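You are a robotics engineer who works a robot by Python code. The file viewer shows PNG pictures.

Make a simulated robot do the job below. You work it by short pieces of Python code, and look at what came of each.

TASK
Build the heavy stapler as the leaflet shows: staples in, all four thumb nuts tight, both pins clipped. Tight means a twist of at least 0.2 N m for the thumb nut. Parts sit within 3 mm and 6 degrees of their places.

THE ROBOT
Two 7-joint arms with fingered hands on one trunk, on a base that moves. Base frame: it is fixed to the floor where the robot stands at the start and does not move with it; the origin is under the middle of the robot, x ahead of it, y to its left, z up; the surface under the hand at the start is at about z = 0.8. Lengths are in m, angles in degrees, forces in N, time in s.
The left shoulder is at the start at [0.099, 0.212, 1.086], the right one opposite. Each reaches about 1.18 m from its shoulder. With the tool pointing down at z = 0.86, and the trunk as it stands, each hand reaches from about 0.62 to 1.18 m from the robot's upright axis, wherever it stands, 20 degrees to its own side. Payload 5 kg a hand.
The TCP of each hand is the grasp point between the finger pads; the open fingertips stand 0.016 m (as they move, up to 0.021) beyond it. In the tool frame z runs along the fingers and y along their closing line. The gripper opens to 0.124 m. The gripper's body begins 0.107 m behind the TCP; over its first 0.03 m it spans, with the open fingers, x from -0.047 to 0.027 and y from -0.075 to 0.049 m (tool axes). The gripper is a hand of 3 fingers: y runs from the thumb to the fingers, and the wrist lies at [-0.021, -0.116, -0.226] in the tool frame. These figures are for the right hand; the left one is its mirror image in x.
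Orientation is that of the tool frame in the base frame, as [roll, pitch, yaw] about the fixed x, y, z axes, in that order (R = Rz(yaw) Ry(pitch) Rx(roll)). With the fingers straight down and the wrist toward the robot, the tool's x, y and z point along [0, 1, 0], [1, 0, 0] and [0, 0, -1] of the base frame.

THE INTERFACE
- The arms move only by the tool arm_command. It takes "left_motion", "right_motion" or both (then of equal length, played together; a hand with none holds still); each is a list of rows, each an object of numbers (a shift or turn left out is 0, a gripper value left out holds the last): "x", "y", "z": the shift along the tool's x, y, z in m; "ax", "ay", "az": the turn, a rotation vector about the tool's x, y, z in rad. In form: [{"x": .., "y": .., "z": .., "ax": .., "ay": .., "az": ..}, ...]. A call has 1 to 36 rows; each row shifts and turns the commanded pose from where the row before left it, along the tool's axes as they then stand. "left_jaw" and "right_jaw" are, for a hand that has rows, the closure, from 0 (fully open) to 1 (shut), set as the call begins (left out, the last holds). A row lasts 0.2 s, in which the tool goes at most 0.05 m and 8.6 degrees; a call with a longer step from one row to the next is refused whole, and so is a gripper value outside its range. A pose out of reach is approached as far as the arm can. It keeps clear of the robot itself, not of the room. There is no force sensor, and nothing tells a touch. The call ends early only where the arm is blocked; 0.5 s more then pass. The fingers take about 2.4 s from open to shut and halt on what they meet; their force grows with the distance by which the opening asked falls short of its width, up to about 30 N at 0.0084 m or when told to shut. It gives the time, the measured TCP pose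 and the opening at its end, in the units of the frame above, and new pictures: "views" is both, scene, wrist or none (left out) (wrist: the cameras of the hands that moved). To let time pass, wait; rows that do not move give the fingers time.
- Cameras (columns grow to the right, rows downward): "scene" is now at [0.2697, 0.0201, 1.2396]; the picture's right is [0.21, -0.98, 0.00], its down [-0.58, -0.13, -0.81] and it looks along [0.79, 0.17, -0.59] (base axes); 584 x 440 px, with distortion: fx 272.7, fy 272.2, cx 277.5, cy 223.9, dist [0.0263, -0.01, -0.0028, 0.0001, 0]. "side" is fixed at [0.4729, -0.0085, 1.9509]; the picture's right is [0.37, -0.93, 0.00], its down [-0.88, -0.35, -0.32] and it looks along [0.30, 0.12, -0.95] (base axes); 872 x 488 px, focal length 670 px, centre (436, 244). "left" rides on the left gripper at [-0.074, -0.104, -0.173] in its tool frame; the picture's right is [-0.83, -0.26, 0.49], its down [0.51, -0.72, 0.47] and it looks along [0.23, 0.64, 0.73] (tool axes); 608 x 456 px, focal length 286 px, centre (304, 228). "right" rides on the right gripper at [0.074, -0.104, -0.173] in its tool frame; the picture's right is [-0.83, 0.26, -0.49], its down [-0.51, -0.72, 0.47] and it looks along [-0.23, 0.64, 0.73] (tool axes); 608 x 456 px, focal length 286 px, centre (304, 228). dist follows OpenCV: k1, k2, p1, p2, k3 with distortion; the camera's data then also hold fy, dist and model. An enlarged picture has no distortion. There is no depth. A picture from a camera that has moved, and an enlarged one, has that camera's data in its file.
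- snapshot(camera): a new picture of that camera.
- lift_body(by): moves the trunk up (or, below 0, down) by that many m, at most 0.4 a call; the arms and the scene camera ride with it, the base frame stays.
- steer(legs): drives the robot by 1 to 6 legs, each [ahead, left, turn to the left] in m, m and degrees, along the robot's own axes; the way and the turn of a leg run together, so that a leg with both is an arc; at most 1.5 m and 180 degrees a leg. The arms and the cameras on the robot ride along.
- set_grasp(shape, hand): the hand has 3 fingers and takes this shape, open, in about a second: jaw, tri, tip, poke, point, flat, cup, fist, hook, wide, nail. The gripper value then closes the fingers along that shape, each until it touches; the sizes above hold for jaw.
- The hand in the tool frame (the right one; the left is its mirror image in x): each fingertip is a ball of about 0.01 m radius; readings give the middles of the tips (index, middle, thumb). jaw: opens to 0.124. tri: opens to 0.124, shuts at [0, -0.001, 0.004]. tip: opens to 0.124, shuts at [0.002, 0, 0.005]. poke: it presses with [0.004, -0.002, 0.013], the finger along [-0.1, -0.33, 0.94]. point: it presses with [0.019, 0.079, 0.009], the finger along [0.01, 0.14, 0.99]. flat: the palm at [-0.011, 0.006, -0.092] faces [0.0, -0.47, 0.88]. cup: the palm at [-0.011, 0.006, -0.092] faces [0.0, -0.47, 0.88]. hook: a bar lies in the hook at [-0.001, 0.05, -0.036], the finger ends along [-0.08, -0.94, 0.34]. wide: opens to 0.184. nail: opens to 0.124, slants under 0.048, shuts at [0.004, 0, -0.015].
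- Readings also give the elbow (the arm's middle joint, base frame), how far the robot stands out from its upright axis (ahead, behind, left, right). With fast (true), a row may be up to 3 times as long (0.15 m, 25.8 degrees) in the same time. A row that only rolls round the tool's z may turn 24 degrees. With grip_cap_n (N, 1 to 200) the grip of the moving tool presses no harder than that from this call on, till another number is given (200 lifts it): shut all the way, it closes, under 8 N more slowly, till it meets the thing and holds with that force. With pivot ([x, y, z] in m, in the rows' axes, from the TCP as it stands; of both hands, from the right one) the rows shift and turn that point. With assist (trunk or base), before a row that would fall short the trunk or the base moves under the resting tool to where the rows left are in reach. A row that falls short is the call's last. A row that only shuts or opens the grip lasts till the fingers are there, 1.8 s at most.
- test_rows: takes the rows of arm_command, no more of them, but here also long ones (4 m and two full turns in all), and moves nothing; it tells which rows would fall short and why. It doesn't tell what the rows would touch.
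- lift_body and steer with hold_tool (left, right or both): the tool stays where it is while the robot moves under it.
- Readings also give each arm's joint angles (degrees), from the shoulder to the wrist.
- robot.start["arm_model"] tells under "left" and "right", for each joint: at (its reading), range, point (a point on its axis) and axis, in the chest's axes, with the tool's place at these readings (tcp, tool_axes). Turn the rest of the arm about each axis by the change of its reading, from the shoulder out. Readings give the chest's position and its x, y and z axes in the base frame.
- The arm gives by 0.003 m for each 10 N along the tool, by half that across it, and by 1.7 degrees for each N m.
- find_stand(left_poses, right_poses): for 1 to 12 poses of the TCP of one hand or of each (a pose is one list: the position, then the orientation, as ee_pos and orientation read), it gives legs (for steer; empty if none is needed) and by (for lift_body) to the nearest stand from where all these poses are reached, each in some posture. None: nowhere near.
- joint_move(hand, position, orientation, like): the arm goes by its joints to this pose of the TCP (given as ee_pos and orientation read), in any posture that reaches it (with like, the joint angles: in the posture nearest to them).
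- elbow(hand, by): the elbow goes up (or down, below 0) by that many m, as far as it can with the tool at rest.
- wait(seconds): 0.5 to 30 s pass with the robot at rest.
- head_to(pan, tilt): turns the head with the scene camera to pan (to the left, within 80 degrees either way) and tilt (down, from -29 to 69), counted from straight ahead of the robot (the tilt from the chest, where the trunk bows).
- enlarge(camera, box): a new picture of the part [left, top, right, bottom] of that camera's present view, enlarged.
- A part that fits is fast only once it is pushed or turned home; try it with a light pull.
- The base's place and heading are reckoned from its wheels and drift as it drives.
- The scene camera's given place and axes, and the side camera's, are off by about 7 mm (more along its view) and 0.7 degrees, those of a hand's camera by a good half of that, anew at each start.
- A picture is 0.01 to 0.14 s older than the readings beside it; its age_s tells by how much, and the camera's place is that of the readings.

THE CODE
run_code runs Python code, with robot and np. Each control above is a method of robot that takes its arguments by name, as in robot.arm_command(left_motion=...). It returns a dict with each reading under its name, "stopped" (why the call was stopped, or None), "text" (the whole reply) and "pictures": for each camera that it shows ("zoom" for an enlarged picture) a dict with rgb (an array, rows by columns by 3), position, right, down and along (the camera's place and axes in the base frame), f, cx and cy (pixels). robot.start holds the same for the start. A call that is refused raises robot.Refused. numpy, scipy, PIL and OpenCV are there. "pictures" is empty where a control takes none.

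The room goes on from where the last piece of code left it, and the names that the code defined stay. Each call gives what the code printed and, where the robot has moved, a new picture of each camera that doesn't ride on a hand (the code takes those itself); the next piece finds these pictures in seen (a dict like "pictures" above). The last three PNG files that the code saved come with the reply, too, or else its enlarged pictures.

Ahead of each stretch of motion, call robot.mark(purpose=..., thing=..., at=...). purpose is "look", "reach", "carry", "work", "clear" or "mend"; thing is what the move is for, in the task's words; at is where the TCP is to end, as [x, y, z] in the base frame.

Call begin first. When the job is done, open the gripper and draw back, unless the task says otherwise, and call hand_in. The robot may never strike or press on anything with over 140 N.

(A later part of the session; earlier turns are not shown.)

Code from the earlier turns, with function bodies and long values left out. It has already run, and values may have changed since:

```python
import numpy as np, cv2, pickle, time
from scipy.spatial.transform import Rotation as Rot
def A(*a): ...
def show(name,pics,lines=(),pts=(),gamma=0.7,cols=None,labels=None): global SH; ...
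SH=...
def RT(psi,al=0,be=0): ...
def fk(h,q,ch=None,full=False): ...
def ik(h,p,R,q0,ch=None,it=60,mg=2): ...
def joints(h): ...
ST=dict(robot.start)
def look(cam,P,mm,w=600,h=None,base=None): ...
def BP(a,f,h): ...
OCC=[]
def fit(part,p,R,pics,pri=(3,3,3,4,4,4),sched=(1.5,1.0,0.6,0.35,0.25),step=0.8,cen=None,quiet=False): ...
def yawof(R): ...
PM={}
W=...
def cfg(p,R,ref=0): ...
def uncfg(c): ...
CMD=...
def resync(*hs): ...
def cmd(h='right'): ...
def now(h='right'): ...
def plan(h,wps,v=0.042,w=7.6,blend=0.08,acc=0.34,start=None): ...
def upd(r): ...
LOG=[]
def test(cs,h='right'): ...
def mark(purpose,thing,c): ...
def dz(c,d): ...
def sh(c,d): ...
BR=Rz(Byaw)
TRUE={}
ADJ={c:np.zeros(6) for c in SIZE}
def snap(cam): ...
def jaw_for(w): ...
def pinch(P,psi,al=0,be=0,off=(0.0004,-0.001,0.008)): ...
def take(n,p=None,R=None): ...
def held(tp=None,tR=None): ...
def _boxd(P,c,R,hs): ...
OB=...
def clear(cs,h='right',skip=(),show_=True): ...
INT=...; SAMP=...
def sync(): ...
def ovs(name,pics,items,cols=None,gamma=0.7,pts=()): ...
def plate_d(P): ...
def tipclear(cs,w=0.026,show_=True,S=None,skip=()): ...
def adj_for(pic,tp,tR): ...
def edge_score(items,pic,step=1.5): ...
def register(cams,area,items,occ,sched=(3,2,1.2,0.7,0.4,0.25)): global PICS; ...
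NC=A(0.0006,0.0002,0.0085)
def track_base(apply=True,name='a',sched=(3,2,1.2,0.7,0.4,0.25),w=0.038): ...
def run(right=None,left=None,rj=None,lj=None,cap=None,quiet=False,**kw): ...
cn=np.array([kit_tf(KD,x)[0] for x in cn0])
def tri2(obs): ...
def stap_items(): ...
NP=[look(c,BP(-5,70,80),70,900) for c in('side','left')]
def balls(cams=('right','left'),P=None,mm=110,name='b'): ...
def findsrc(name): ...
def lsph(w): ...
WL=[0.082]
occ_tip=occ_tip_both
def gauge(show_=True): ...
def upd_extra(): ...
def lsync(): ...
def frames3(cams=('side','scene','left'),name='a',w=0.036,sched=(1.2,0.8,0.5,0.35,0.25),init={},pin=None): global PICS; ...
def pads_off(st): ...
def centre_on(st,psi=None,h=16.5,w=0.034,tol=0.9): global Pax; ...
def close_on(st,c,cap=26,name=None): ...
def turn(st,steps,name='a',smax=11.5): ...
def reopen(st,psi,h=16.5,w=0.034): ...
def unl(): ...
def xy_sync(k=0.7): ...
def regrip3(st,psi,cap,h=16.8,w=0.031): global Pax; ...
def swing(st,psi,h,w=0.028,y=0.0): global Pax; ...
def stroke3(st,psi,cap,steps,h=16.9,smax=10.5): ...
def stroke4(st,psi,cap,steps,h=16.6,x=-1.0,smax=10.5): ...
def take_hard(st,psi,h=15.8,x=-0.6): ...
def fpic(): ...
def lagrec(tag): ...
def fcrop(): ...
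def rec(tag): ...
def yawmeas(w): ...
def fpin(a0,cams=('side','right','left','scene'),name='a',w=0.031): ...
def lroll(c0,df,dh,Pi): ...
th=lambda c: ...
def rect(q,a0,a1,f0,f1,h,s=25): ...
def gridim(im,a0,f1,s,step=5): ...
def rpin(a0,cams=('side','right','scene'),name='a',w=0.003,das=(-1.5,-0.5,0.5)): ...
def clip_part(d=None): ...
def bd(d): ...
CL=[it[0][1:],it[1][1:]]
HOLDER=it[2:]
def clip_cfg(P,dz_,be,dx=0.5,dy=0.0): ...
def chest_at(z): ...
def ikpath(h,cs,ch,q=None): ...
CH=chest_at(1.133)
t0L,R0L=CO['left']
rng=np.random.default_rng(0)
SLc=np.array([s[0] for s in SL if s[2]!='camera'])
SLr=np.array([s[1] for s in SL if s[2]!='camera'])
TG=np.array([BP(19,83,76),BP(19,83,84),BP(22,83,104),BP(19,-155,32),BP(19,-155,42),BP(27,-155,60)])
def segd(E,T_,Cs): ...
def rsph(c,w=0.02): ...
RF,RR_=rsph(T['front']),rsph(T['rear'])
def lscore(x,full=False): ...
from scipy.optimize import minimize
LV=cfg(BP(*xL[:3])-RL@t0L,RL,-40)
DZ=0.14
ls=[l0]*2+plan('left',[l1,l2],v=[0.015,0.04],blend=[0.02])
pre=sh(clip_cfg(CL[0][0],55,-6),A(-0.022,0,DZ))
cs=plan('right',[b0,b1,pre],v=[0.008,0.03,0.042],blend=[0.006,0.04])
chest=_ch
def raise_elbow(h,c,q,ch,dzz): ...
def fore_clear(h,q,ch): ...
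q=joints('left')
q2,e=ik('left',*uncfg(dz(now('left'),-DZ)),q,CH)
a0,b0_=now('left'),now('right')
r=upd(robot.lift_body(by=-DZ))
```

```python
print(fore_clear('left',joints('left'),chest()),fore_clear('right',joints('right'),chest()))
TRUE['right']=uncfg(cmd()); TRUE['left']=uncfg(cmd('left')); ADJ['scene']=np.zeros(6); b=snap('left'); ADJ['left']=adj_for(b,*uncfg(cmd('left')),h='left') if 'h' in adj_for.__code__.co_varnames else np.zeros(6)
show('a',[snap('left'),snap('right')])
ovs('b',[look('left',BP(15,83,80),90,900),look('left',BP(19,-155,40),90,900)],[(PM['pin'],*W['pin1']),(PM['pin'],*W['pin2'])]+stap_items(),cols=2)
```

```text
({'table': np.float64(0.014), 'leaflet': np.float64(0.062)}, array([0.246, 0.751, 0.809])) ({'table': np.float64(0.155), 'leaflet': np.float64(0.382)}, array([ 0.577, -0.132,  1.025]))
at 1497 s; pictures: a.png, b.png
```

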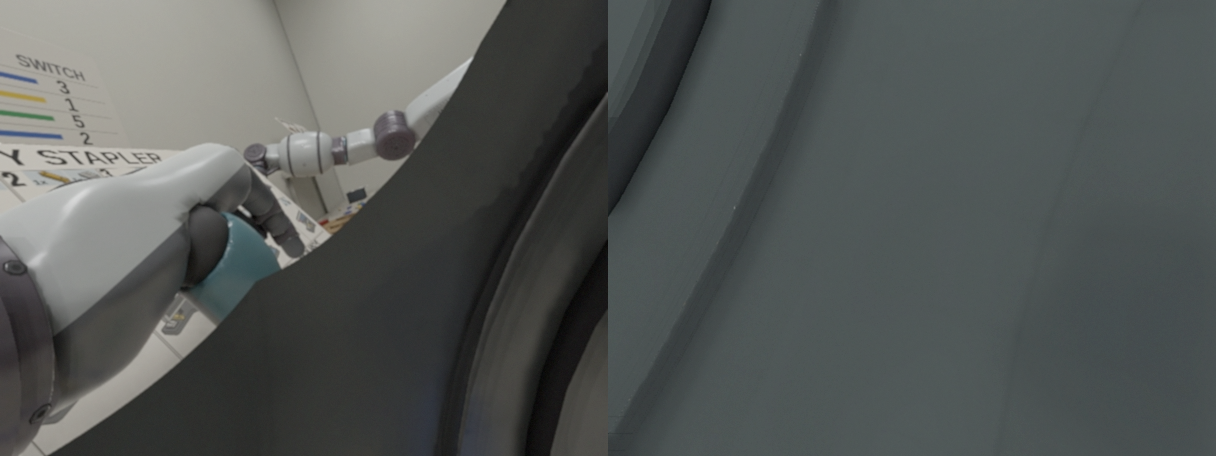

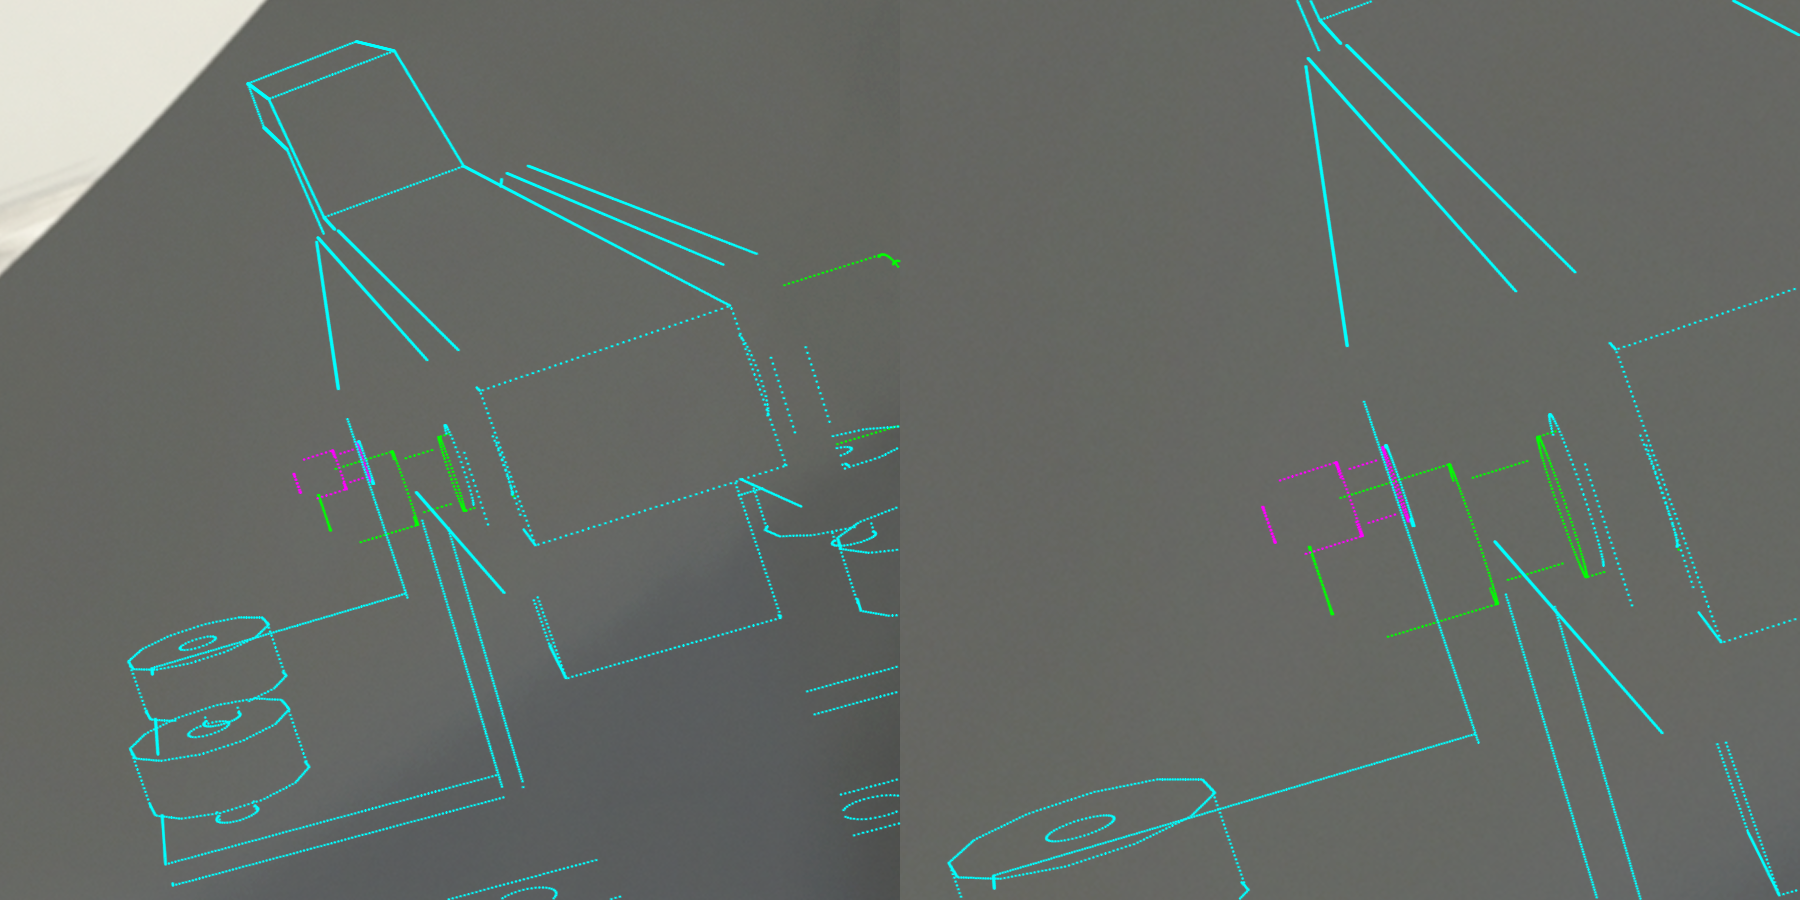

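```python
FP_=[(0.0,0.045),(0.08,0.043),(0.15,0.048),(0.2,0.06),(0.26,0.072),(0.33,0.078),(0.42,0.078),(0.5,0.068),(0.58,0.05),(0.7,0.05),(0.85,0.055)]
def fore_sph(h,q,ch=None):
    P=fk(h,q,ch or chest(),True)[2]; el,wr=P[3],P[5]; return np.array([wr+(el-wr)*s for s,r in FP_]),np.array([r for s,r in FP_])
Cs,rs=fore_sph('left',joints('left')); b=snap('left'); E,Rc=b.pose()
print('len',np.linalg.norm(Cs[-1]-Cs[0])/0.85,'cam dist',np.round((np.linalg.norm(Cs-E,axis=1)-rs)*1e3))
for uv in[(330,235),(470,60),(50,455),(240,300),(510,0)]:
    o_,d=b.ray(np.array(uv,float)); print(uv,np.round((segd(E,E+d*0.6,Cs)-rs).min()*1e3,1))
q=joints('left'); c=now('left')
for d in(0.08,0.15,0.22,0.3):
    q2,e=raise_elbow('left',c,q,chest(),d); Cs,rs=fore_sph('left',q2); print(d,np.round(q2),[round((segd(E,t,Cs)-rs).min()*1e3) for t in TG],fore_clear('left',q2,chest()))
print(findsrc('balls')); print(findsrc('tri2')); print(findsrc('ring'))
```

```text
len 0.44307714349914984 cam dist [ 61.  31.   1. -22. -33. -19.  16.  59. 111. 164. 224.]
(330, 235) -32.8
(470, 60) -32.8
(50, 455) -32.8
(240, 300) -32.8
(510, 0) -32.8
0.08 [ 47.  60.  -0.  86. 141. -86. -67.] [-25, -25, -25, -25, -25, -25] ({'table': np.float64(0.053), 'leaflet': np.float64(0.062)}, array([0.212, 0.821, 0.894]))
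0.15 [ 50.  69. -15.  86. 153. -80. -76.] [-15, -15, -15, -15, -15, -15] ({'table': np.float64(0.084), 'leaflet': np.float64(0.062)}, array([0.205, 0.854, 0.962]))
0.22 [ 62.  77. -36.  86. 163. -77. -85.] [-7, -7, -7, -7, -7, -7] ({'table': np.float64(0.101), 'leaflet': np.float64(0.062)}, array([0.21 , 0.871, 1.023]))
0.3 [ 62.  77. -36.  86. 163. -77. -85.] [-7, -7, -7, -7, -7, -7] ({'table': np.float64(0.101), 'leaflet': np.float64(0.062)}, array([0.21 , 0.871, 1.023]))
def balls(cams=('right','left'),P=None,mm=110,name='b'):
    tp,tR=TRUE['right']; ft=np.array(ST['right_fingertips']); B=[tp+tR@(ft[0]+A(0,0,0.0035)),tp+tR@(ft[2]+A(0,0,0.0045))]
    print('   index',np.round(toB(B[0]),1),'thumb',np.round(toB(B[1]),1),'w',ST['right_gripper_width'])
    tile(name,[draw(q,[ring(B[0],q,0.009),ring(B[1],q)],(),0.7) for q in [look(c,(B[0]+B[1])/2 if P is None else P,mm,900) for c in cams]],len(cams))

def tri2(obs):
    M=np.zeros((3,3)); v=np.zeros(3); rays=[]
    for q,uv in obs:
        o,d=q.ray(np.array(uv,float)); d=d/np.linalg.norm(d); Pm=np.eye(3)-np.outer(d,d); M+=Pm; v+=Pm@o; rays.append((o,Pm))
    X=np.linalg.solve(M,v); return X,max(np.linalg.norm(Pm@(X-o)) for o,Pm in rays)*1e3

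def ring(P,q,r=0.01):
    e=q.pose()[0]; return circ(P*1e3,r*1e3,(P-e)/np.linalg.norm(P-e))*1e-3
at 1497 s; pictures: none, as the robot has not moved
```

```python
CH=chest(); qL=joints('left'); Rl0=uncfg(now('left'))[1]; pl0=now('left')[:3]
TG=np.array([BP(19,83,76),BP(19,83,84),BP(22,83,102),BP(19,-155,30),BP(19,-155,41),BP(27,-155,56)])
BLK=np.array([BP(22,83,h) for h in(76,84,93)]); BLKr=A(0.0065,0.006,0.009)
def lscore2(x,full=False):
    E=BP(*x[:3]); R=RT(*x[3:]); p=E-R@t0L; Rc=R@R0L; X=(TG-E)@Rc; uv=X[:,:2]/X[:,2:]*286
    fov=min((304-np.abs(uv[:,0])).min(),(228-np.abs(uv[:,1])).min()) if X[:,2].min()>0 else -500
    q,e=ik('left',p,R,qL,CH,it=25,mg=6); F,Fr=fore_sph('left',q,CH)
    Cs=p+SLc@R.T; own=min(min((segd(E,t,Cs)-SLr).min(),(segd(E,t,F)-Fr).min()) for t in TG)*1e3
    rt=min(min((segd(E,t,RF[0])-RF[1]).min() for t in TG[:2]),min((segd(E,t,RR_[0])-RR_[1]).min() for t in TG[3:5]),min((segd(E,t,BLK)-BLKr).min() for t in TG[3:]))*1e3
    Ca=np.r_[Cs,[E],F]; ra=np.r_[SLr,0.025,Fr]
    cl=min(min(_boxd(P,*OB['leaflet'])-r,_boxd(P,*OB['table'])-r-0.007,plate_d(P)-r-0.01,_boxd(P,BP(0,0,-8),BR,A(0.035,0.1,0.03))-r) for P,r in zip(Ca,ra))*1e3
    two=(np.linalg.norm(Ca[:,None]-RF[0][None],axis=2)-ra[:,None]-RF[1][None]).min()*1e3
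    ang=np.degrees(Rot.from_matrix(Rl0.T@R).magnitude()); az=np.degrees(np.arctan2(x[0]-19,x[1]-83))
    pen=lambda v,m,k:k*max(0,m-v)
    s=ang*0.15+np.linalg.norm(p-pl0)*60+x[1]*0.03+pen(fov,25,1)+pen(own,10,4)+pen(rt,1.5,6)+pen(cl,30,3)+pen(two,45,2)+pen(x[0],35,2)+abs(az)*0.6+e*3000
    return (s,dict(fov=round(fov),own=round(own),rt=round(rt,1),cl=round(cl),two=round(two),ang=round(ang),az=round(az),p=np.round(p,3),q=np.round(q),e=round(e,4))) if full else s
import time; t0=time.time(); res=[]
X0=[A(50,rng.uniform(300,460),rng.uniform(110,190),rng.uniform(-110,0),rng.uniform(-20,60),rng.uniform(-90,30)) for k in range(250)]; X0.sort(key=lscore2)
for x0 in X0[:7]:
    r=minimize(lscore2,x0,method='Nelder-Mead',options=dict(maxfev=300,initial_simplex=np.r_[[x0],x0+np.diag([12,40,25,15,12,15])])); res.append((r.fun,r.x))
    if time.time()-t0>100: break
res.sort(key=lambda r:r[0])
for s,x in res[:7]: print(round(s,1),np.round(x),lscore2(x,True)[1])
print(time.time()-t0)
```

```text
33.0 [ 55. 476. 171. -41.  21. -69.] {'fov': 199, 'own': 10, 'rt': np.float64(1.5), 'cl': 30, 'two': 120, 'ang': 49, 'az': 5, 'p': array([0.588, 0.748, 0.896]), 'q': array([  51.,   60.,   -2.,   67.,  145., -109.,  -27.]), 'e': 0.0}
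33.1 [ 53. 459. 167. -46.  18. -73.] {'fov': 212, 'own': 10, 'rt': np.float64(1.5), 'cl': 30, 'two': 95, 'ang': 54, 'az': 5, 'p': array([0.562, 0.729, 0.894]), 'q': array([  48.,   64.,   -7.,   71.,  151., -109.,  -26.]), 'e': 0.0}
33.2 [ 55. 481. 172. -41.  23. -71.] {'fov': 188, 'own': 10, 'rt': np.float64(1.5), 'cl': 30, 'two': 119, 'ang': 49, 'az': 5, 'p': array([0.587, 0.75 , 0.905]), 'q': array([  51.,   61.,   -2.,   67.,  148., -109.,  -26.]), 'e': 0.0}
33.3 [ 50. 412. 157. -53.   7. -69.] {'fov': 153, 'own': 10, 'rt': np.float64(1.5), 'cl': 30, 'two': 80, 'ang': 60, 'az': 5, 'p': array([0.533, 0.704, 0.85 ]), 'q': array([  47.,   66.,  -12.,   77.,  143., -109.,  -27.]), 'e': 0.0}
33.5 [ 50. 419. 157. -53.  10. -73.] {'fov': 173, 'own': 10, 'rt': np.float64(1.5), 'cl': 30, 'two': 68, 'ang': 61, 'az': 5, 'p': array([0.529, 0.701, 0.868]), 'q': array([  47.,   68.,  -15.,   77.,  150., -109.,  -27.]), 'e': 0.0}
36.7 [ 51. 477. 188. -27.  38. -63.] {'fov': 110, 'own': 10, 'rt': np.float64(0.6), 'cl': 30, 'two': 159, 'ang': 36, 'az': 5, 'p': array([0.662, 0.76 , 0.948]), 'q': array([ 54.,  52.,  14.,  67., 137., -99., -30.]), 'e': 0.0}
40.1 [ 48. 364. 158. -62.   2. -70.] {'fov': 112, 'own': 10, 'rt': np.float64(0.5), 'cl': 30, 'two': 52, 'ang': 66, 'az': 6, 'p': array([0.5  , 0.671, 0.846]), 'q': array([  49.,   70.,  -22.,   84.,  144., -109.,  -27.]), 'e': 0.0}
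8.73079776763916
at 1497 s; pictures: none, as the robot has not moved
```

```python
def lscore3(x):
    s,d=lscore2(x,True); return s+max(0,24-d['own'])*2+max(0,abs(d['q'][5])-85)*0.6
t0=time.time(); res=[]
X0=[A(55,rng.uniform(300,520),rng.uniform(110,200),rng.uniform(-130,20),rng.uniform(-30,80),rng.uniform(-90,50)) for k in range(1500)]; X0.sort(key=lscore3)
for x0 in X0[:16]:
    r=minimize(lscore3,x0,method='Nelder-Mead',options=dict(maxfev=450,initial_simplex=np.r_[[x0],x0+np.diag([12,40,25,15,12,15])])); res.append((r.fun,r.x))
res.sort(key=lambda r:r[0])
for s,x in res[:10]: print(round(s,1),np.round(x),lscore2(x,True)[1])
print(time.time()-t0)
```

```text
40.5 [ 54. 507. 174.  -6.  10. -64.] {'fov': 25, 'own': 44, 'rt': np.float64(1.5), 'cl': 30, 'two': 253, 'ang': 65, 'az': 5, 'p': array([0.679, 0.84 , 0.862]), 'q': array([ 45.,  58.,  15.,  64., 125., -85., -16.]), 'e': 0.0}
41.1 [ 55. 504. 177.  -2.   7. -67.] {'fov': 25, 'own': 49, 'rt': np.float64(1.5), 'cl': 30, 'two': 248, 'ang': 70, 'az': 5, 'p': array([0.682, 0.837, 0.866]), 'q': array([ 42.,  58.,  16.,  66., 125., -82., -11.]), 'e': 0.0}
44.2 [ 38. 433. 202. -19.  42. -61.] {'fov': 54, 'own': 24, 'rt': np.float64(-1.0), 'cl': 30, 'two': 144, 'ang': 37, 'az': 3, 'p': array([0.686, 0.733, 0.973]), 'q': array([ 50.,  49.,  20.,  76., 134., -86., -29.]), 'e': 0.0}
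44.3 [ 55. 464. 173. -21. -26. -99.] {'fov': 160, 'own': 24, 'rt': np.float64(1.2), 'cl': 30, 'two': 122, 'ang': 106, 'az': 5, 'p': array([0.574, 0.736, 0.896]), 'q': array([ 21.,  64.,  17.,  82., 145., -88.,  25.]), 'e': 0.0}
45.2 [ 35. 388. 198. -32.  33. -56.] {'fov': 123, 'own': 24, 'rt': np.float64(-1.8), 'cl': 30, 'two': 93, 'ang': 34, 'az': 3, 'p': array([0.652, 0.677, 0.932]), 'q': array([ 46.,  50.,  16.,  83., 132., -90., -27.]), 'e': 0.0}
45.3 [ 51. 428. 178. -21. -25. -97.] {'fov': 163, 'own': 24, 'rt': np.float64(0.3), 'cl': 34, 'two': 91, 'ang': 104, 'az': 5, 'p': array([0.573, 0.702, 0.896]), 'q': array([ 20.,  63.,  18.,  87., 143., -85.,  26.]), 'e': 0.0}
45.3 [ 57. 538. 185.  -6. -16. -93.] {'fov': 74, 'own': 29, 'rt': np.float64(1.5), 'cl': 30, 'two': 208, 'ang': 98, 'az': 5, 'p': array([0.631, 0.822, 0.907]), 'q': array([ 31.,  62.,  17.,  70., 142., -85.,  18.]), 'e': 0.0}
46.3 [  64.  454.   46. -140.   37.   58.] {'fov': 201, 'own': 24, 'rt': np.float64(7.8), 'cl': 30, 'two': 87, 'ang': 57, 'az': 7, 'p': array([0.623, 0.716, 0.896]), 'q': array([  51.,   66.,  -10.,   73.,  158., -109., -131.]), 'e': 0.0}
46.4 [ 35. 399. 193. -36.  24. -59.] {'fov': 166, 'own': 24, 'rt': np.float64(-1.2), 'cl': 30, 'two': 81, 'ang': 41, 'az': 3, 'p': array([0.62 , 0.684, 0.907]), 'q': array([ 45.,  53.,  13.,  82., 132., -96., -23.]), 'e': 0.0}
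46.7 [ 52. 489. 199. -14.  35. -71.] {'fov': 51, 'own': 26, 'rt': np.float64(0.1), 'cl': 30, 'two': 186, 'ang': 46, 'az': 5, 'p': array([0.684, 0.784, 0.965]), 'q': array([ 53.,  52.,  17.,  66., 137., -91., -24.]), 'e': 0.0}
35.01058316230774
at 1497 s; pictures: none, as the robot has not moved
```

```python
def lscore4(x):
    s,d=lscore2(x,True); return s+max(0,18-d['own'])*2+max(0,abs(d['q'][5])-100)*1.0+x[1]*0.06
res=[]
for x0 in (A(50,419,157,-45,10,-70),A(45,400,170,-36,15,-62),A(50,428,165,-25,-15,-90),A(48,380,150,-45,0,-70)):
    for k in range(2):
        r=minimize(lscore4,x0,method='Nelder-Mead',options=dict(maxfev=450,initial_simplex=np.r_[[x0],x0+np.diag([8,30,15,10,8,10])])); x0=r.x
    res.append((r.fun,r.x))
res.sort(key=lambda r:r[0])
for s,x in res: print(round(s,1),np.round(x),lscore2(x,True)[1])
```

```text
61.0 [ 35. 377. 186. -42.  23. -54.] {'fov': 190, 'own': 18, 'rt': np.float64(-1.2), 'cl': 30, 'two': 69, 'ang': 37, 'az': 3, 'p': array([0.613, 0.666, 0.89 ]), 'q': array([ 45.,  53.,  11.,  84., 130., -98., -26.]), 'e': 0.0}
66.0 [ 35. 375. 186. -39.   7. -64.] {'fov': 196, 'own': 36, 'rt': np.float64(-1.2), 'cl': 30, 'two': 63, 'ang': 56, 'az': 3, 'p': array([0.574, 0.67 , 0.867]), 'q': array([ 39.,  58.,   9.,  85., 131., -99., -14.]), 'e': 0.0}
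69.0 [ 48. 422. 175. -23. -22. -92.] {'fov': 182, 'own': 31, 'rt': np.float64(0.4), 'cl': 30, 'two': 89, 'ang': 98, 'az': 5, 'p': array([0.562, 0.7  , 0.885]), 'q': array([ 22.,  63.,  16.,  86., 142., -89.,  20.]), 'e': 0.0}
69.5 [ 51. 431. 161. -49.   4. -72.] {'fov': 163, 'own': 18, 'rt': np.float64(1.5), 'cl': 30, 'two': 95, 'ang': 63, 'az': 5, 'p': array([0.538, 0.721, 0.856]), 'q': array([  45.,   66.,   -9.,   75.,  143., -109.,  -22.]), 'e': 0.0}
at 1497 s; pictures: none, as the robot has not moved
```

```python
xL=A(39,379,186,-42,22,-55); RL=RT(*xL[3:]); LV=cfg(BP(*xL[:3])-RL@t0L,RL,-40); print(lscore2(xL,True))
ls=plan('left',[dz((cmd('left')+LV)/2,0.008),LV],v=0.03,blend=[0.02]); q=joints('left')
for c in ls: q,e=ik('left',*uncfg(c),q); print(fore_clear('left',q,chest())[0],end=' ')
print(); print(tipclear(ls,0.056,show_=False,S=lsph(0.056))['leaflet']); clear(ls,'left'); rl=test(ls,'left')
hv=clip_cfg(CL[0][0],20,-7); cs=plan('right',[hv],v=0.02); clear(cs); rr=test(cs,'right')
assert 'every row' in rl['text'] and 'every row' in rr['text']
mark('reach','clip',hv); run(right=cs,left=ls)
print(fore_clear('left',joints('left'),chest()))
TRUE['right']=uncfg(cmd()); TRUE['left']=uncfg(cmd('left'))
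show('a',[snap('left'),snap('right')])
balls(cams=('side','scene'),P=CL[0][0]+A(0,0,0.01),mm=110)
```

```text
(np.float64(46.951581092506245), {'fov': 193, 'own': 18, 'rt': np.float64(-1.2), 'cl': 27, 'two': 69, 'ang': 39, 'az': 4, 'p': array([0.611, 0.668, 0.888]), 'q': array([ 46.,  53.,  10.,  83., 130., -99., -25.]), 'e': 0.0})
{'table': np.float64(0.017), 'leaflet': np.float64(0.063)} {'table': np.float64(0.023), 'leaflet': np.float64(0.066)} {'table': np.float64(0.031), 'leaflet': np.float64(0.071)} {'table': np.float64(0.038), 'leaflet': np.float64(0.077)} {'table': np.float64(0.04), 'leaflet': np.float64(0.083)} {'table': np.float64(0.039), 'leaflet': np.float64(0.088)} {'table': np.float64(0.035), 'leaflet': np.float64(0.093)} {'table': np.float64(0.033), 'leaflet': np.float64(0.096)} {'table': np.float64(0.032), 'leaflet': np.float64(0.097)} 
(27.4, 'mi mcp', 8)
   clear {'leaflet': (0.031, 'hand3', 8), 'table': (0.017, 'fore', 0)} q [ 46  54  10  83 130 -98 -25] ikerr 0.0
9 rows: every row is in reach
left fingertips at the last pose, as now bent (base frame): [[0.631, 0.641, 0.903], [0.634, 0.716, 0.91], [0.577, 0.69, 0.874]]
   clear {'wall': (0.007, 'hand0', 3)} q [110  13 -40  30  81 -91 -88] ikerr 0.0
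4 rows: every row is in reach
right fingertips at the last pose, as now bent (base frame): [[1.012, 0.077, 0.854], [1.023, 0.051, 0.916], [1.019, 0.031, 0.855]]
right at [1.0202 0.0529 0.8587] [96.4  0.9 -6.7] err mm/deg [ 1.  -0.5 -2.2 -0.3 -0.1  0.3] w 0.0258 q [110  13 -40  30  80 -91 -88] elb [ 0.59 -0.1   1.04] t 1499.5
left at [0.6109 0.6667 0.8869] [-42.2  22.  -55.2] err mm/deg [-0.6 -0.8 -0.9 -0.2  0.  -0.2] w 0.0564 q [ 45  53  10  83 130 -99 -25] elb [0.21 0.8  0.86] t 1499.5
({'table': np.float64(0.03), 'leaflet': np.float64(0.095)}, array([0.216, 0.796, 0.853]))
   index [ 424.1 -428.6   41.7] thumb [ 427.9 -474.    40.8] w 0.0258
at 1500 s; pictures: scene, side, a.png, b.png
```

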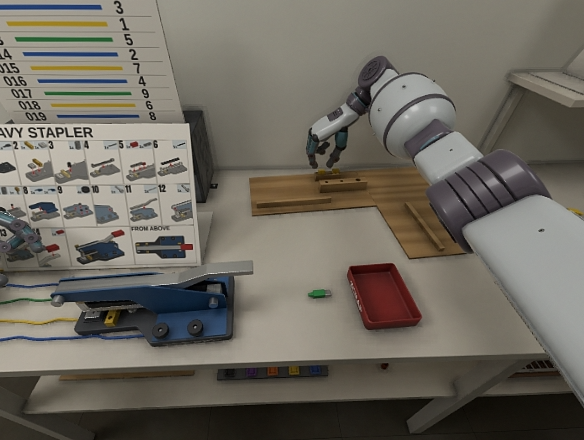

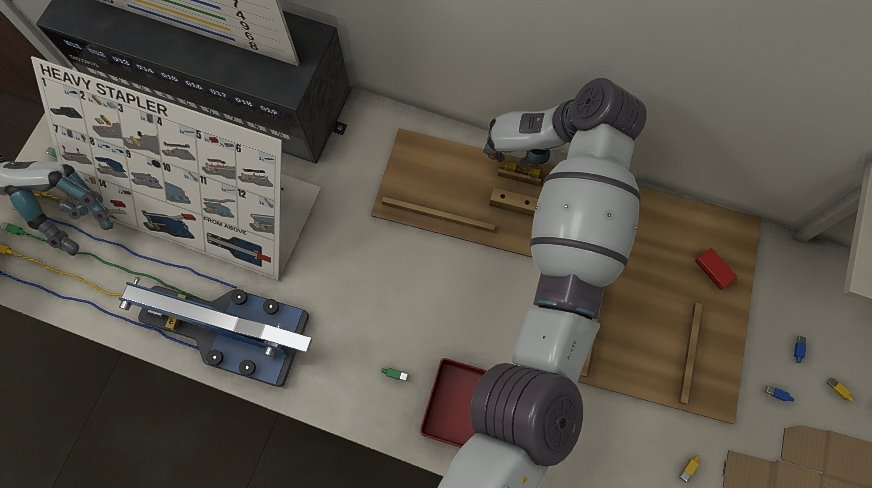

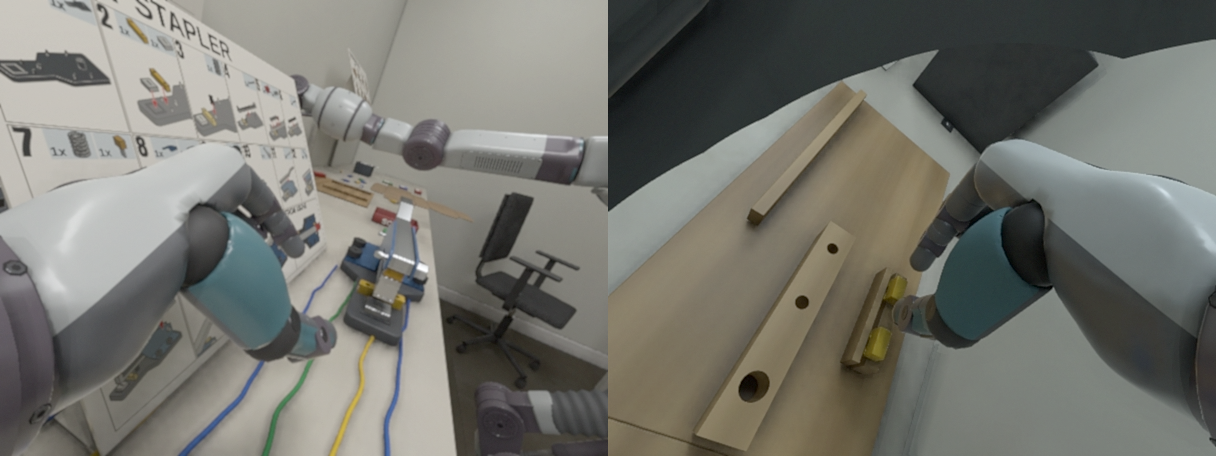

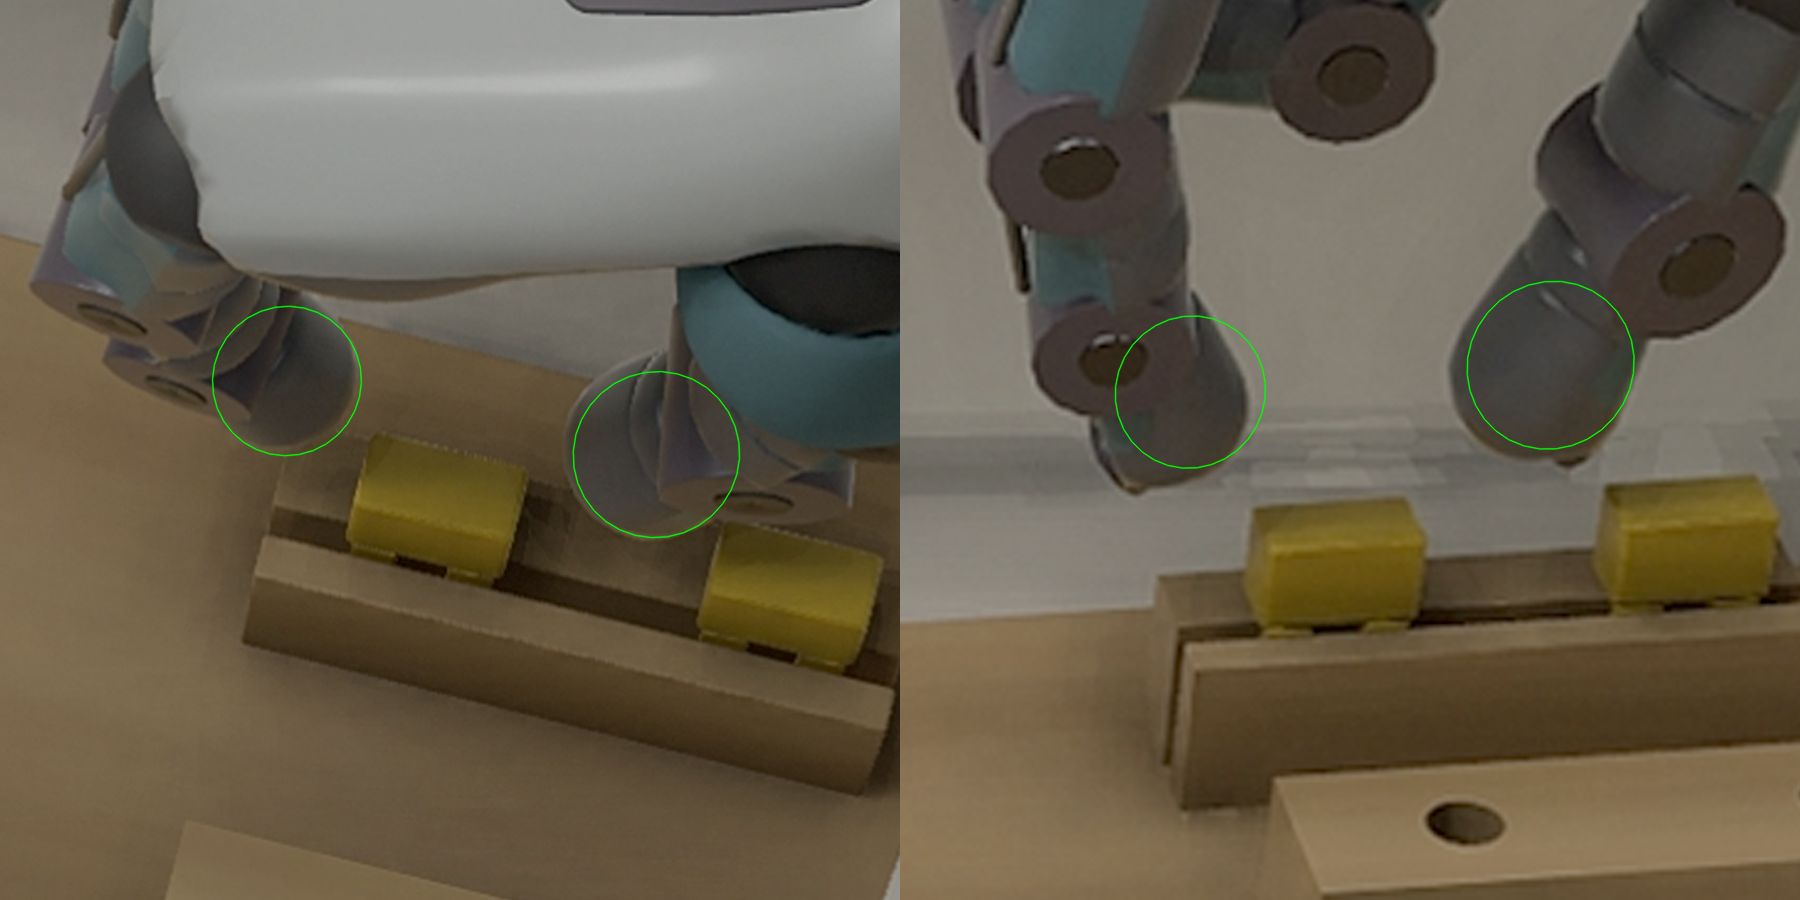

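```python
def hold_items(names): return [(PM['clip'],*W[n]) for n in names]+list(HOLDER)
def at_holder(names,w,name='b',tgt=None,extra=()):
    its=hold_items(names); register(('right','scene'),cn,its,lambda:occ_tip(w)); tp,tR=TRUE['right']; P,R=tgt or W[names[0]]
    c=cfg(tp,tR,95); print('   pads-clip top',np.round((tp+tR@NC-P)@R*1e3,1),'ang',np.round(c[3:],2),'true-cmd',np.round((c-cmd())*A(1e3,1e3,1e3,1,1,1),1),'w',ST['right_gripper_width'],np.round(np.array(ST['right_fingertips'])*1e3,1).tolist())
    if name:
        ft=np.array(ST['right_fingertips']); B=[tp+tR@(ft[0]+A(0,0,0.0035)),tp+tR@(ft[2]+A(0,0,0.0045))]
        ovs(name,[look(c,P+A(0,0,0.002),80,640,700) for c in('right','side','scene')],list(extra)+its,cols=3)
at_holder(['clip1','clip2'],0.025)
```

```text
reg  right 680/845 scene 587/824
   pads-clip top [ 2.8 -0.9 17.7] ang [96.63  0.92 -6.66] true-cmd [ 2.4 -0.6 -2.3 -0.1 -0.1  0.3] w 0.0258 [[2.2, 21.4, 5.1], [-12.4, -3.8, -56.2], [-0.2, -24.1, 4.5]]
at 1500 s; pictures: b.png
```

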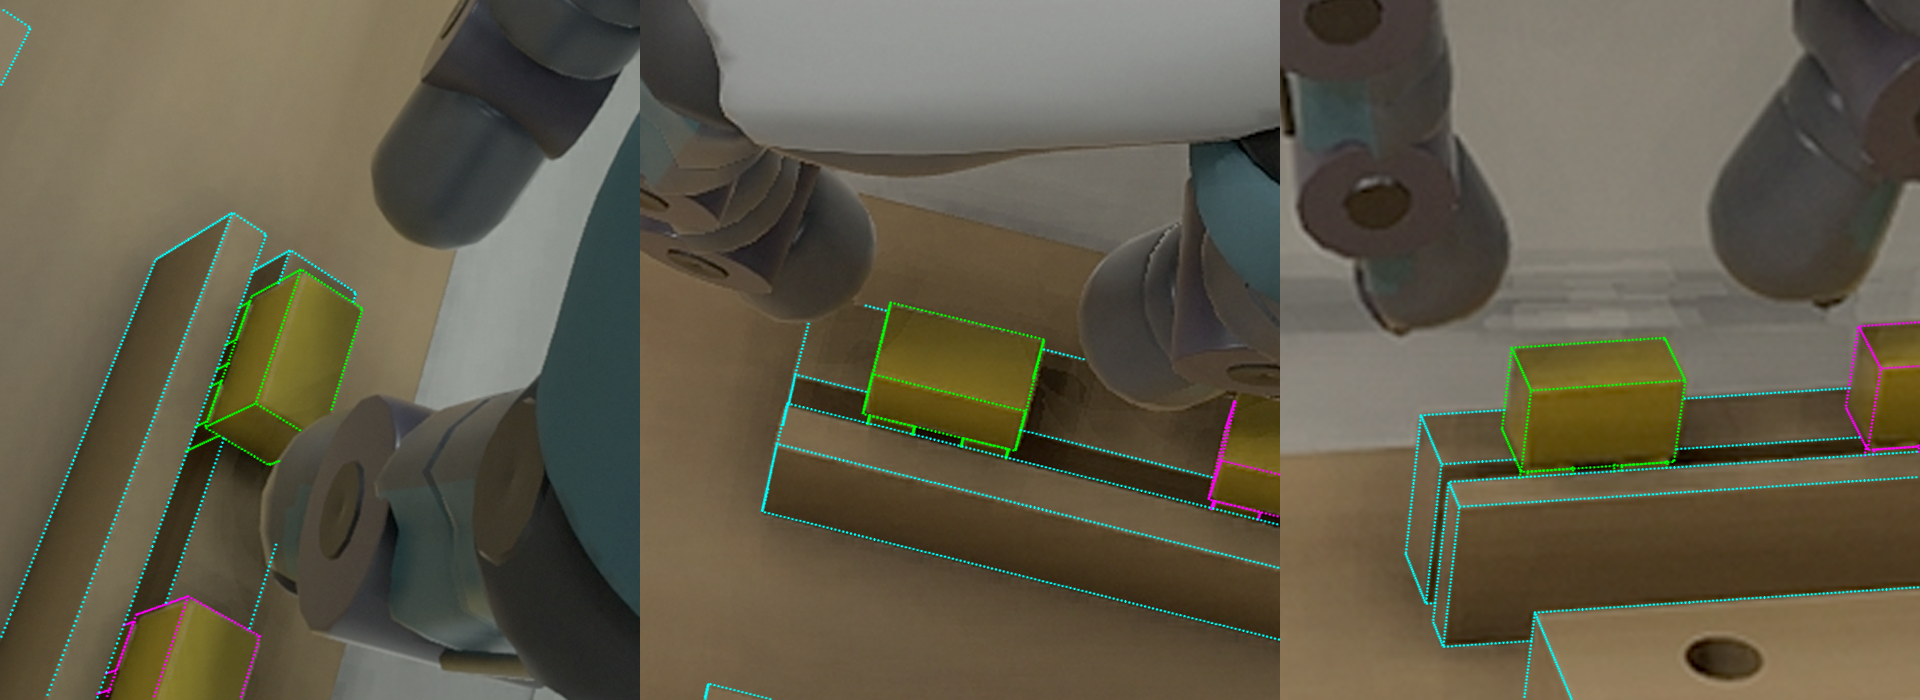

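```python
Q=[s[0] for s in SH['b']]; P,R=W['clip1']; tp,tR=TRUE['right']
for nm,obs in(('index',[(Q[1],(802-640,248)),(Q[2],(1437-1280,250)),(Q[0],(446,174))]),('thumb',[(Q[1],(1160-640,330)),(Q[2],(1790-1280,220))])):
    X,e=tri2(obs); print(nm,'clip frame',np.round((X-P)@R*1e3,1),'tool',np.round((X-tp)@tR*1e3,1),round(e,2))
```

```text
index clip frame [ 1.3 22.1 17.2] tool [ 2.2 23.1  9.2] 0.42
thumb clip frame [  1.5 -23.   17.8] tool [  1.7 -21.9   7.9] 0.28
at 1500 s; pictures: none, as the robot has not moved
```

```python
PADM=A(0.0019,0.0006,0.0085)
def pad_to(P,R,d,be,al=1.0,psi=None): return pinch(P+R@A(*d)*1e-3,yawof(R)+90 if psi is None else psi,al,be,off=PADM)
sync(); g=pad_to(*W['clip1'],(0.2,0,0.0),-7); m=pad_to(*W['clip1'],(0.2,0,11),-7)
cs=plan('right',[m,g],v=[0.007,0.005],blend=[0.003]); mark('reach','clip',g); run(right=cs,quiet=True)
at_holder(['clip1','clip2'],0.025); tp,tR=TRUE['right']; print(np.round((tp+tR@PADM-P)@R*1e3,1))
```

```text
reg  right 655/807 scene 527/787
   pads-clip top [1.5 0.4 1.6] ang [97.11  0.64 -7.19] true-cmd [-0.1  0.8  1.4  0.4 -0.4 -0.2] w 0.0259 [[2.2, 21.4, 5.1], [-12.4, -3.8, -56.2], [-0.9, -22.7, 2.7]]
[0.2 0.8 1.4]
at 1501 s; pictures: scene, side, b.png
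```

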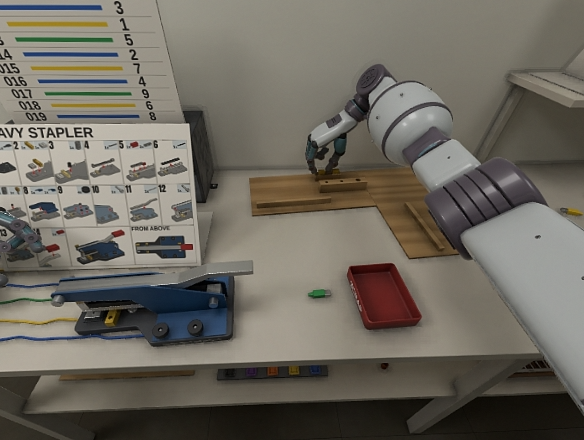

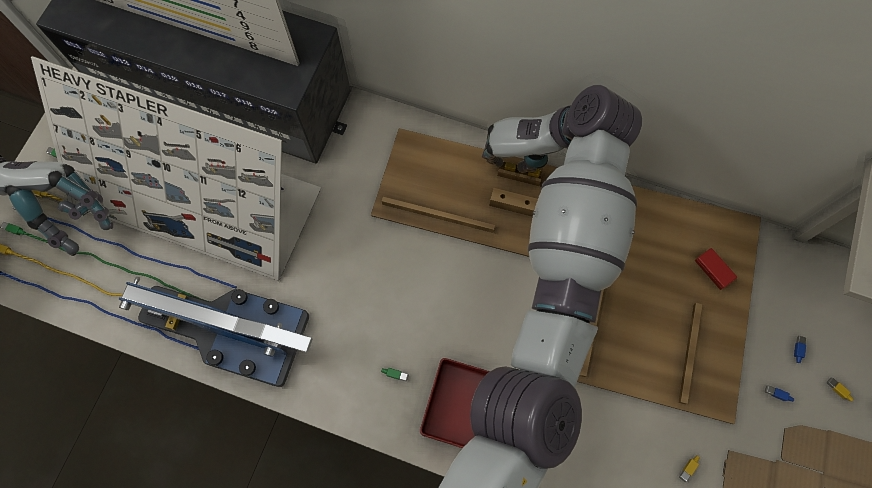

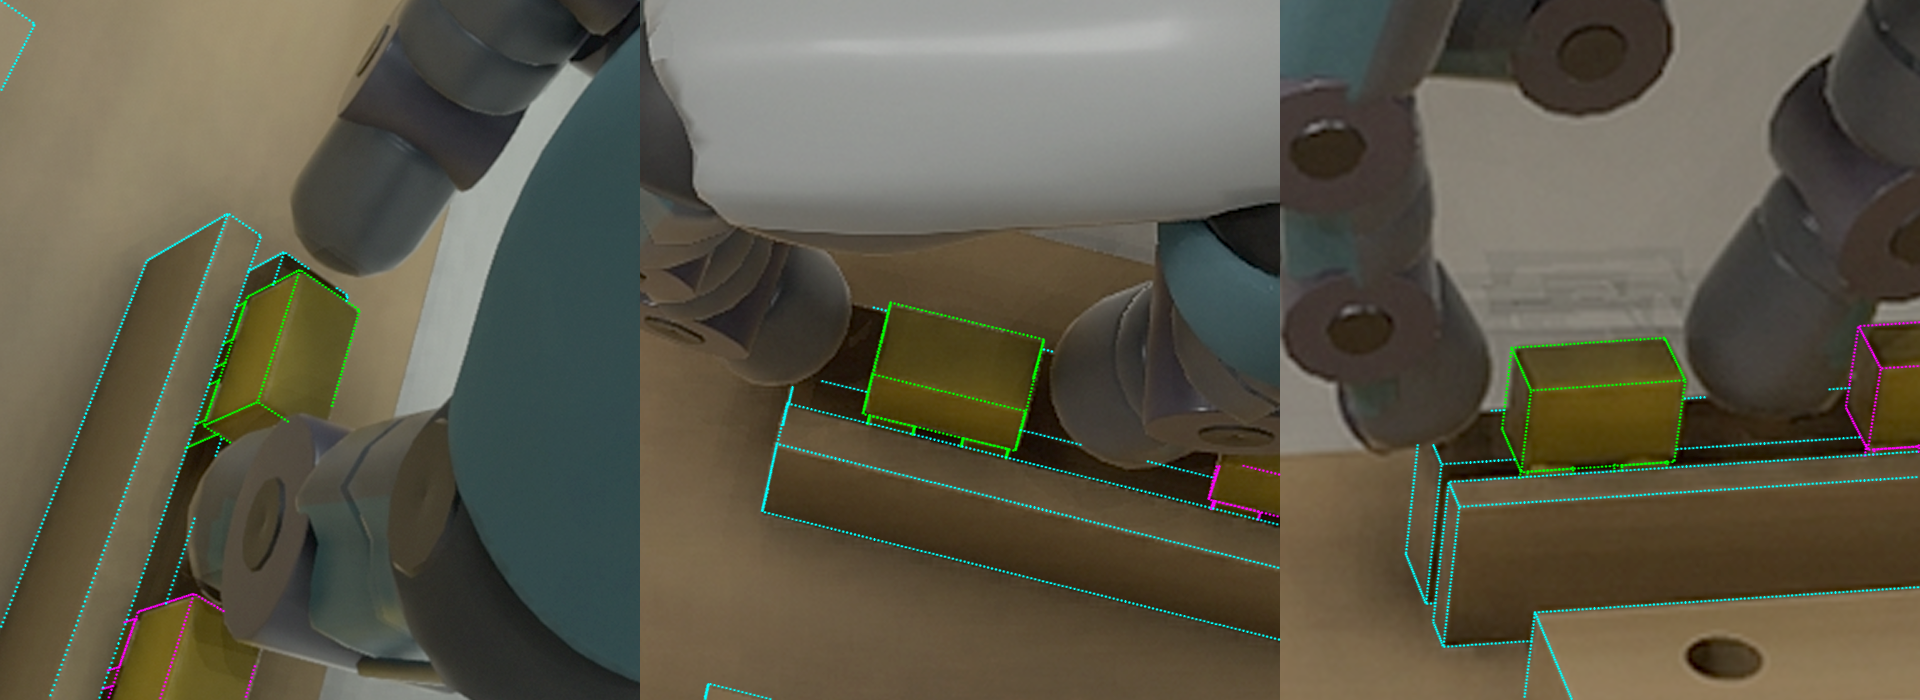

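```python
c=sh(cmd(),R@A(0,-0.0006,0)); run(right=[c]*4,rj=1.0,cap=7.5,quiet=True)
def clip_fit(n,p,R,cams=('right','side','scene'),pri=(1,1,1,3,3,3),sched=(1.2,0.8,0.5,0.3,0.25),mm=70,quiet=False):
    global NP
    OCC[:]=[(c,r*(0.9 if r<0.0108 else 1)) for c,r in OCC]
    NP=[look(c,p+R@A(0,0,-0.012),mm,700) for c in cams]
    p,R=fit(PM['clip'],p,R,NP,pri=pri,sched=sched,cen=(0,0,-4),step=0.4,quiet=quiet); W[n]=(p,R); take(n,p,R); tp,tR=TRUE['right']
    print('   pads in clip',np.round((tp+tR@PADM-p)@R*1e3,1),'clip rot in base',np.round(np.degrees(Rot.from_matrix(BR.T@R).as_rotvec()),1),[int(edge_score([(PM['clip'],p,R)],q,0.5)[0]) for q in NP])
    return p,R
at_holder(['clip2'],0.019,name=None,tgt=W['clip1']); p,R=clip_fit('clip1',*W['clip1']); ovs('b',NP,[(PM['clip'],p,R)]+hold_items(['clip2']),cols=3)
```

```text
reg  right 609/750 scene 477/732
   pads-clip top [ 1.  -1.2  1.6] ang [97.14  0.7  -7.19] true-cmd [-0.5 -0.3  1.4  0.4 -0.3 -0.2] w 0.017 [[3.5, 16.1, 4.8], [-11.9, -3.5, -67.1], [-0.8, -20.3, 3.2]]
  fit d(mm,deg) [ 0.01 -0.95 -0.21  1.7  -0.81  2.28] n 1063 inl 0.67 sd [0.06 0.06 0.09 0.31 0.23 0.32]
   pads in clip [-0.1  0.3  1.6] clip rot in base [ 1.6 -1.   4. ] [177, 223, 109]
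at 1502 s; pictures: scene, side
```

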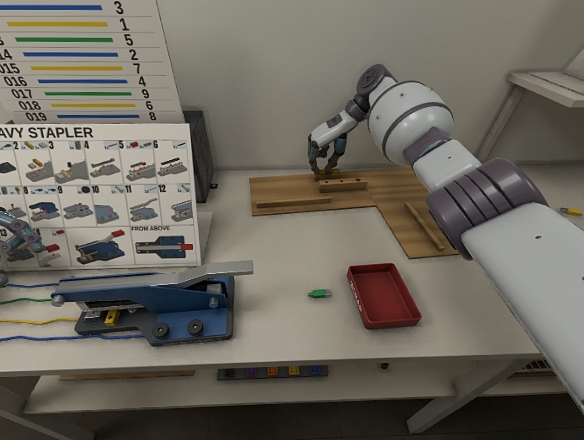

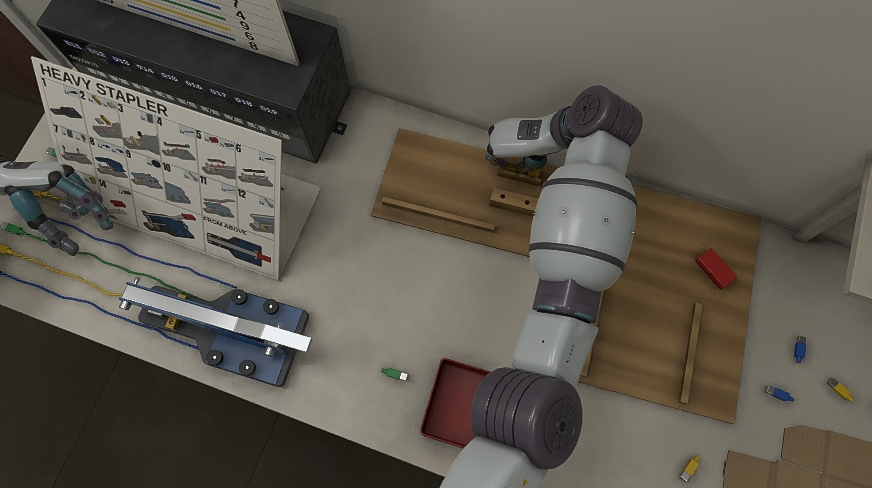

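View /workdir/runs/start0/b.png

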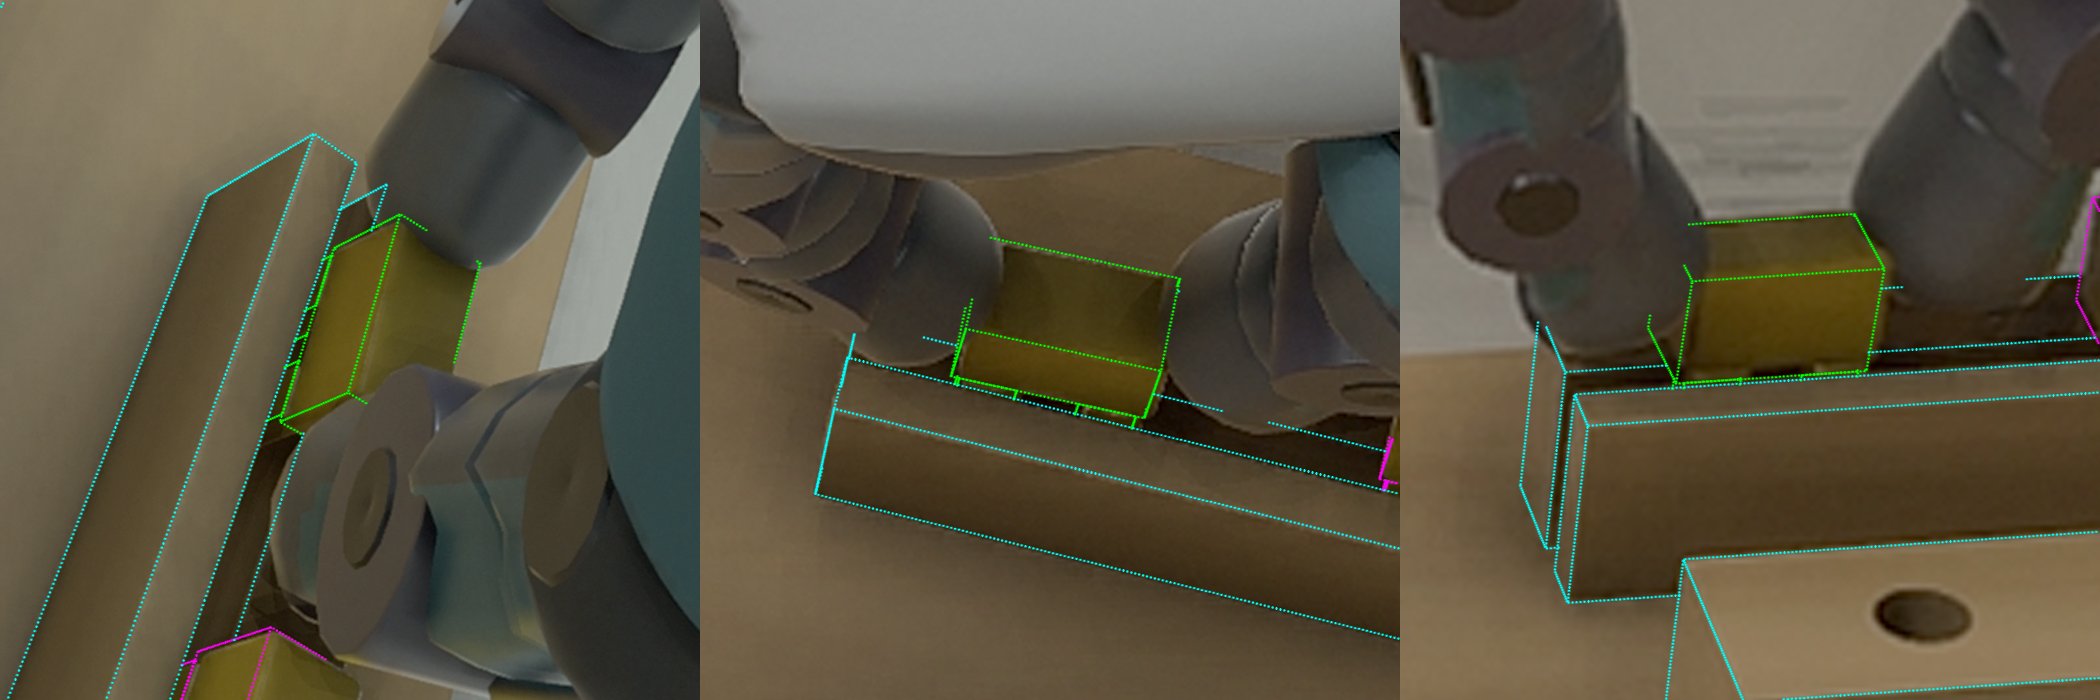

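```python
c=cmd(); cs=[dz(c,d*1e-3) for d in(2,5,9,14,20,26,31,34)]
mark('carry','clip',pinch(BP(22,83,101),95,1,-7)); run(right=cs,quiet=True)
at_holder(['clip2'],0.018,name=None,tgt=W['clip1']); p,R=held(); p=p+R@A(0,-0.0012,0)
p,R=clip_fit('clip1',p,R,sched=(2,1.2,0.8,0.5,0.3,0.25),pri=(1.5,1.5,1.5,4,4,4)); ovs('c',NP,[(PM['clip'],p,R)],cols=3)
```

```text
reg  right 586/802 scene 549/760
   pads-clip top [ 3.6  0.7 33.5] ang [97.04  0.73 -6.79] true-cmd [ 1.4  0.1 -0.8  0.3 -0.3  0.2] w 0.0185 [[2.5, 16.7, 5.1], [-12.4, -4.7, -69.6], [0.1, -19.2, 2.9]]
  fit d(mm,deg) [-0.99  1.26  1.15 -1.68 -0.86 -1.99] n 1464 inl 0.58 sd [0.07 0.06 0.09 0.2  0.25 0.29]
   pads in clip [ 0.7 -0.1  0.5] clip rot in base [-0.1 -1.3  2. ] [186, 370, 134]
at 1504 s; pictures: scene, side
```

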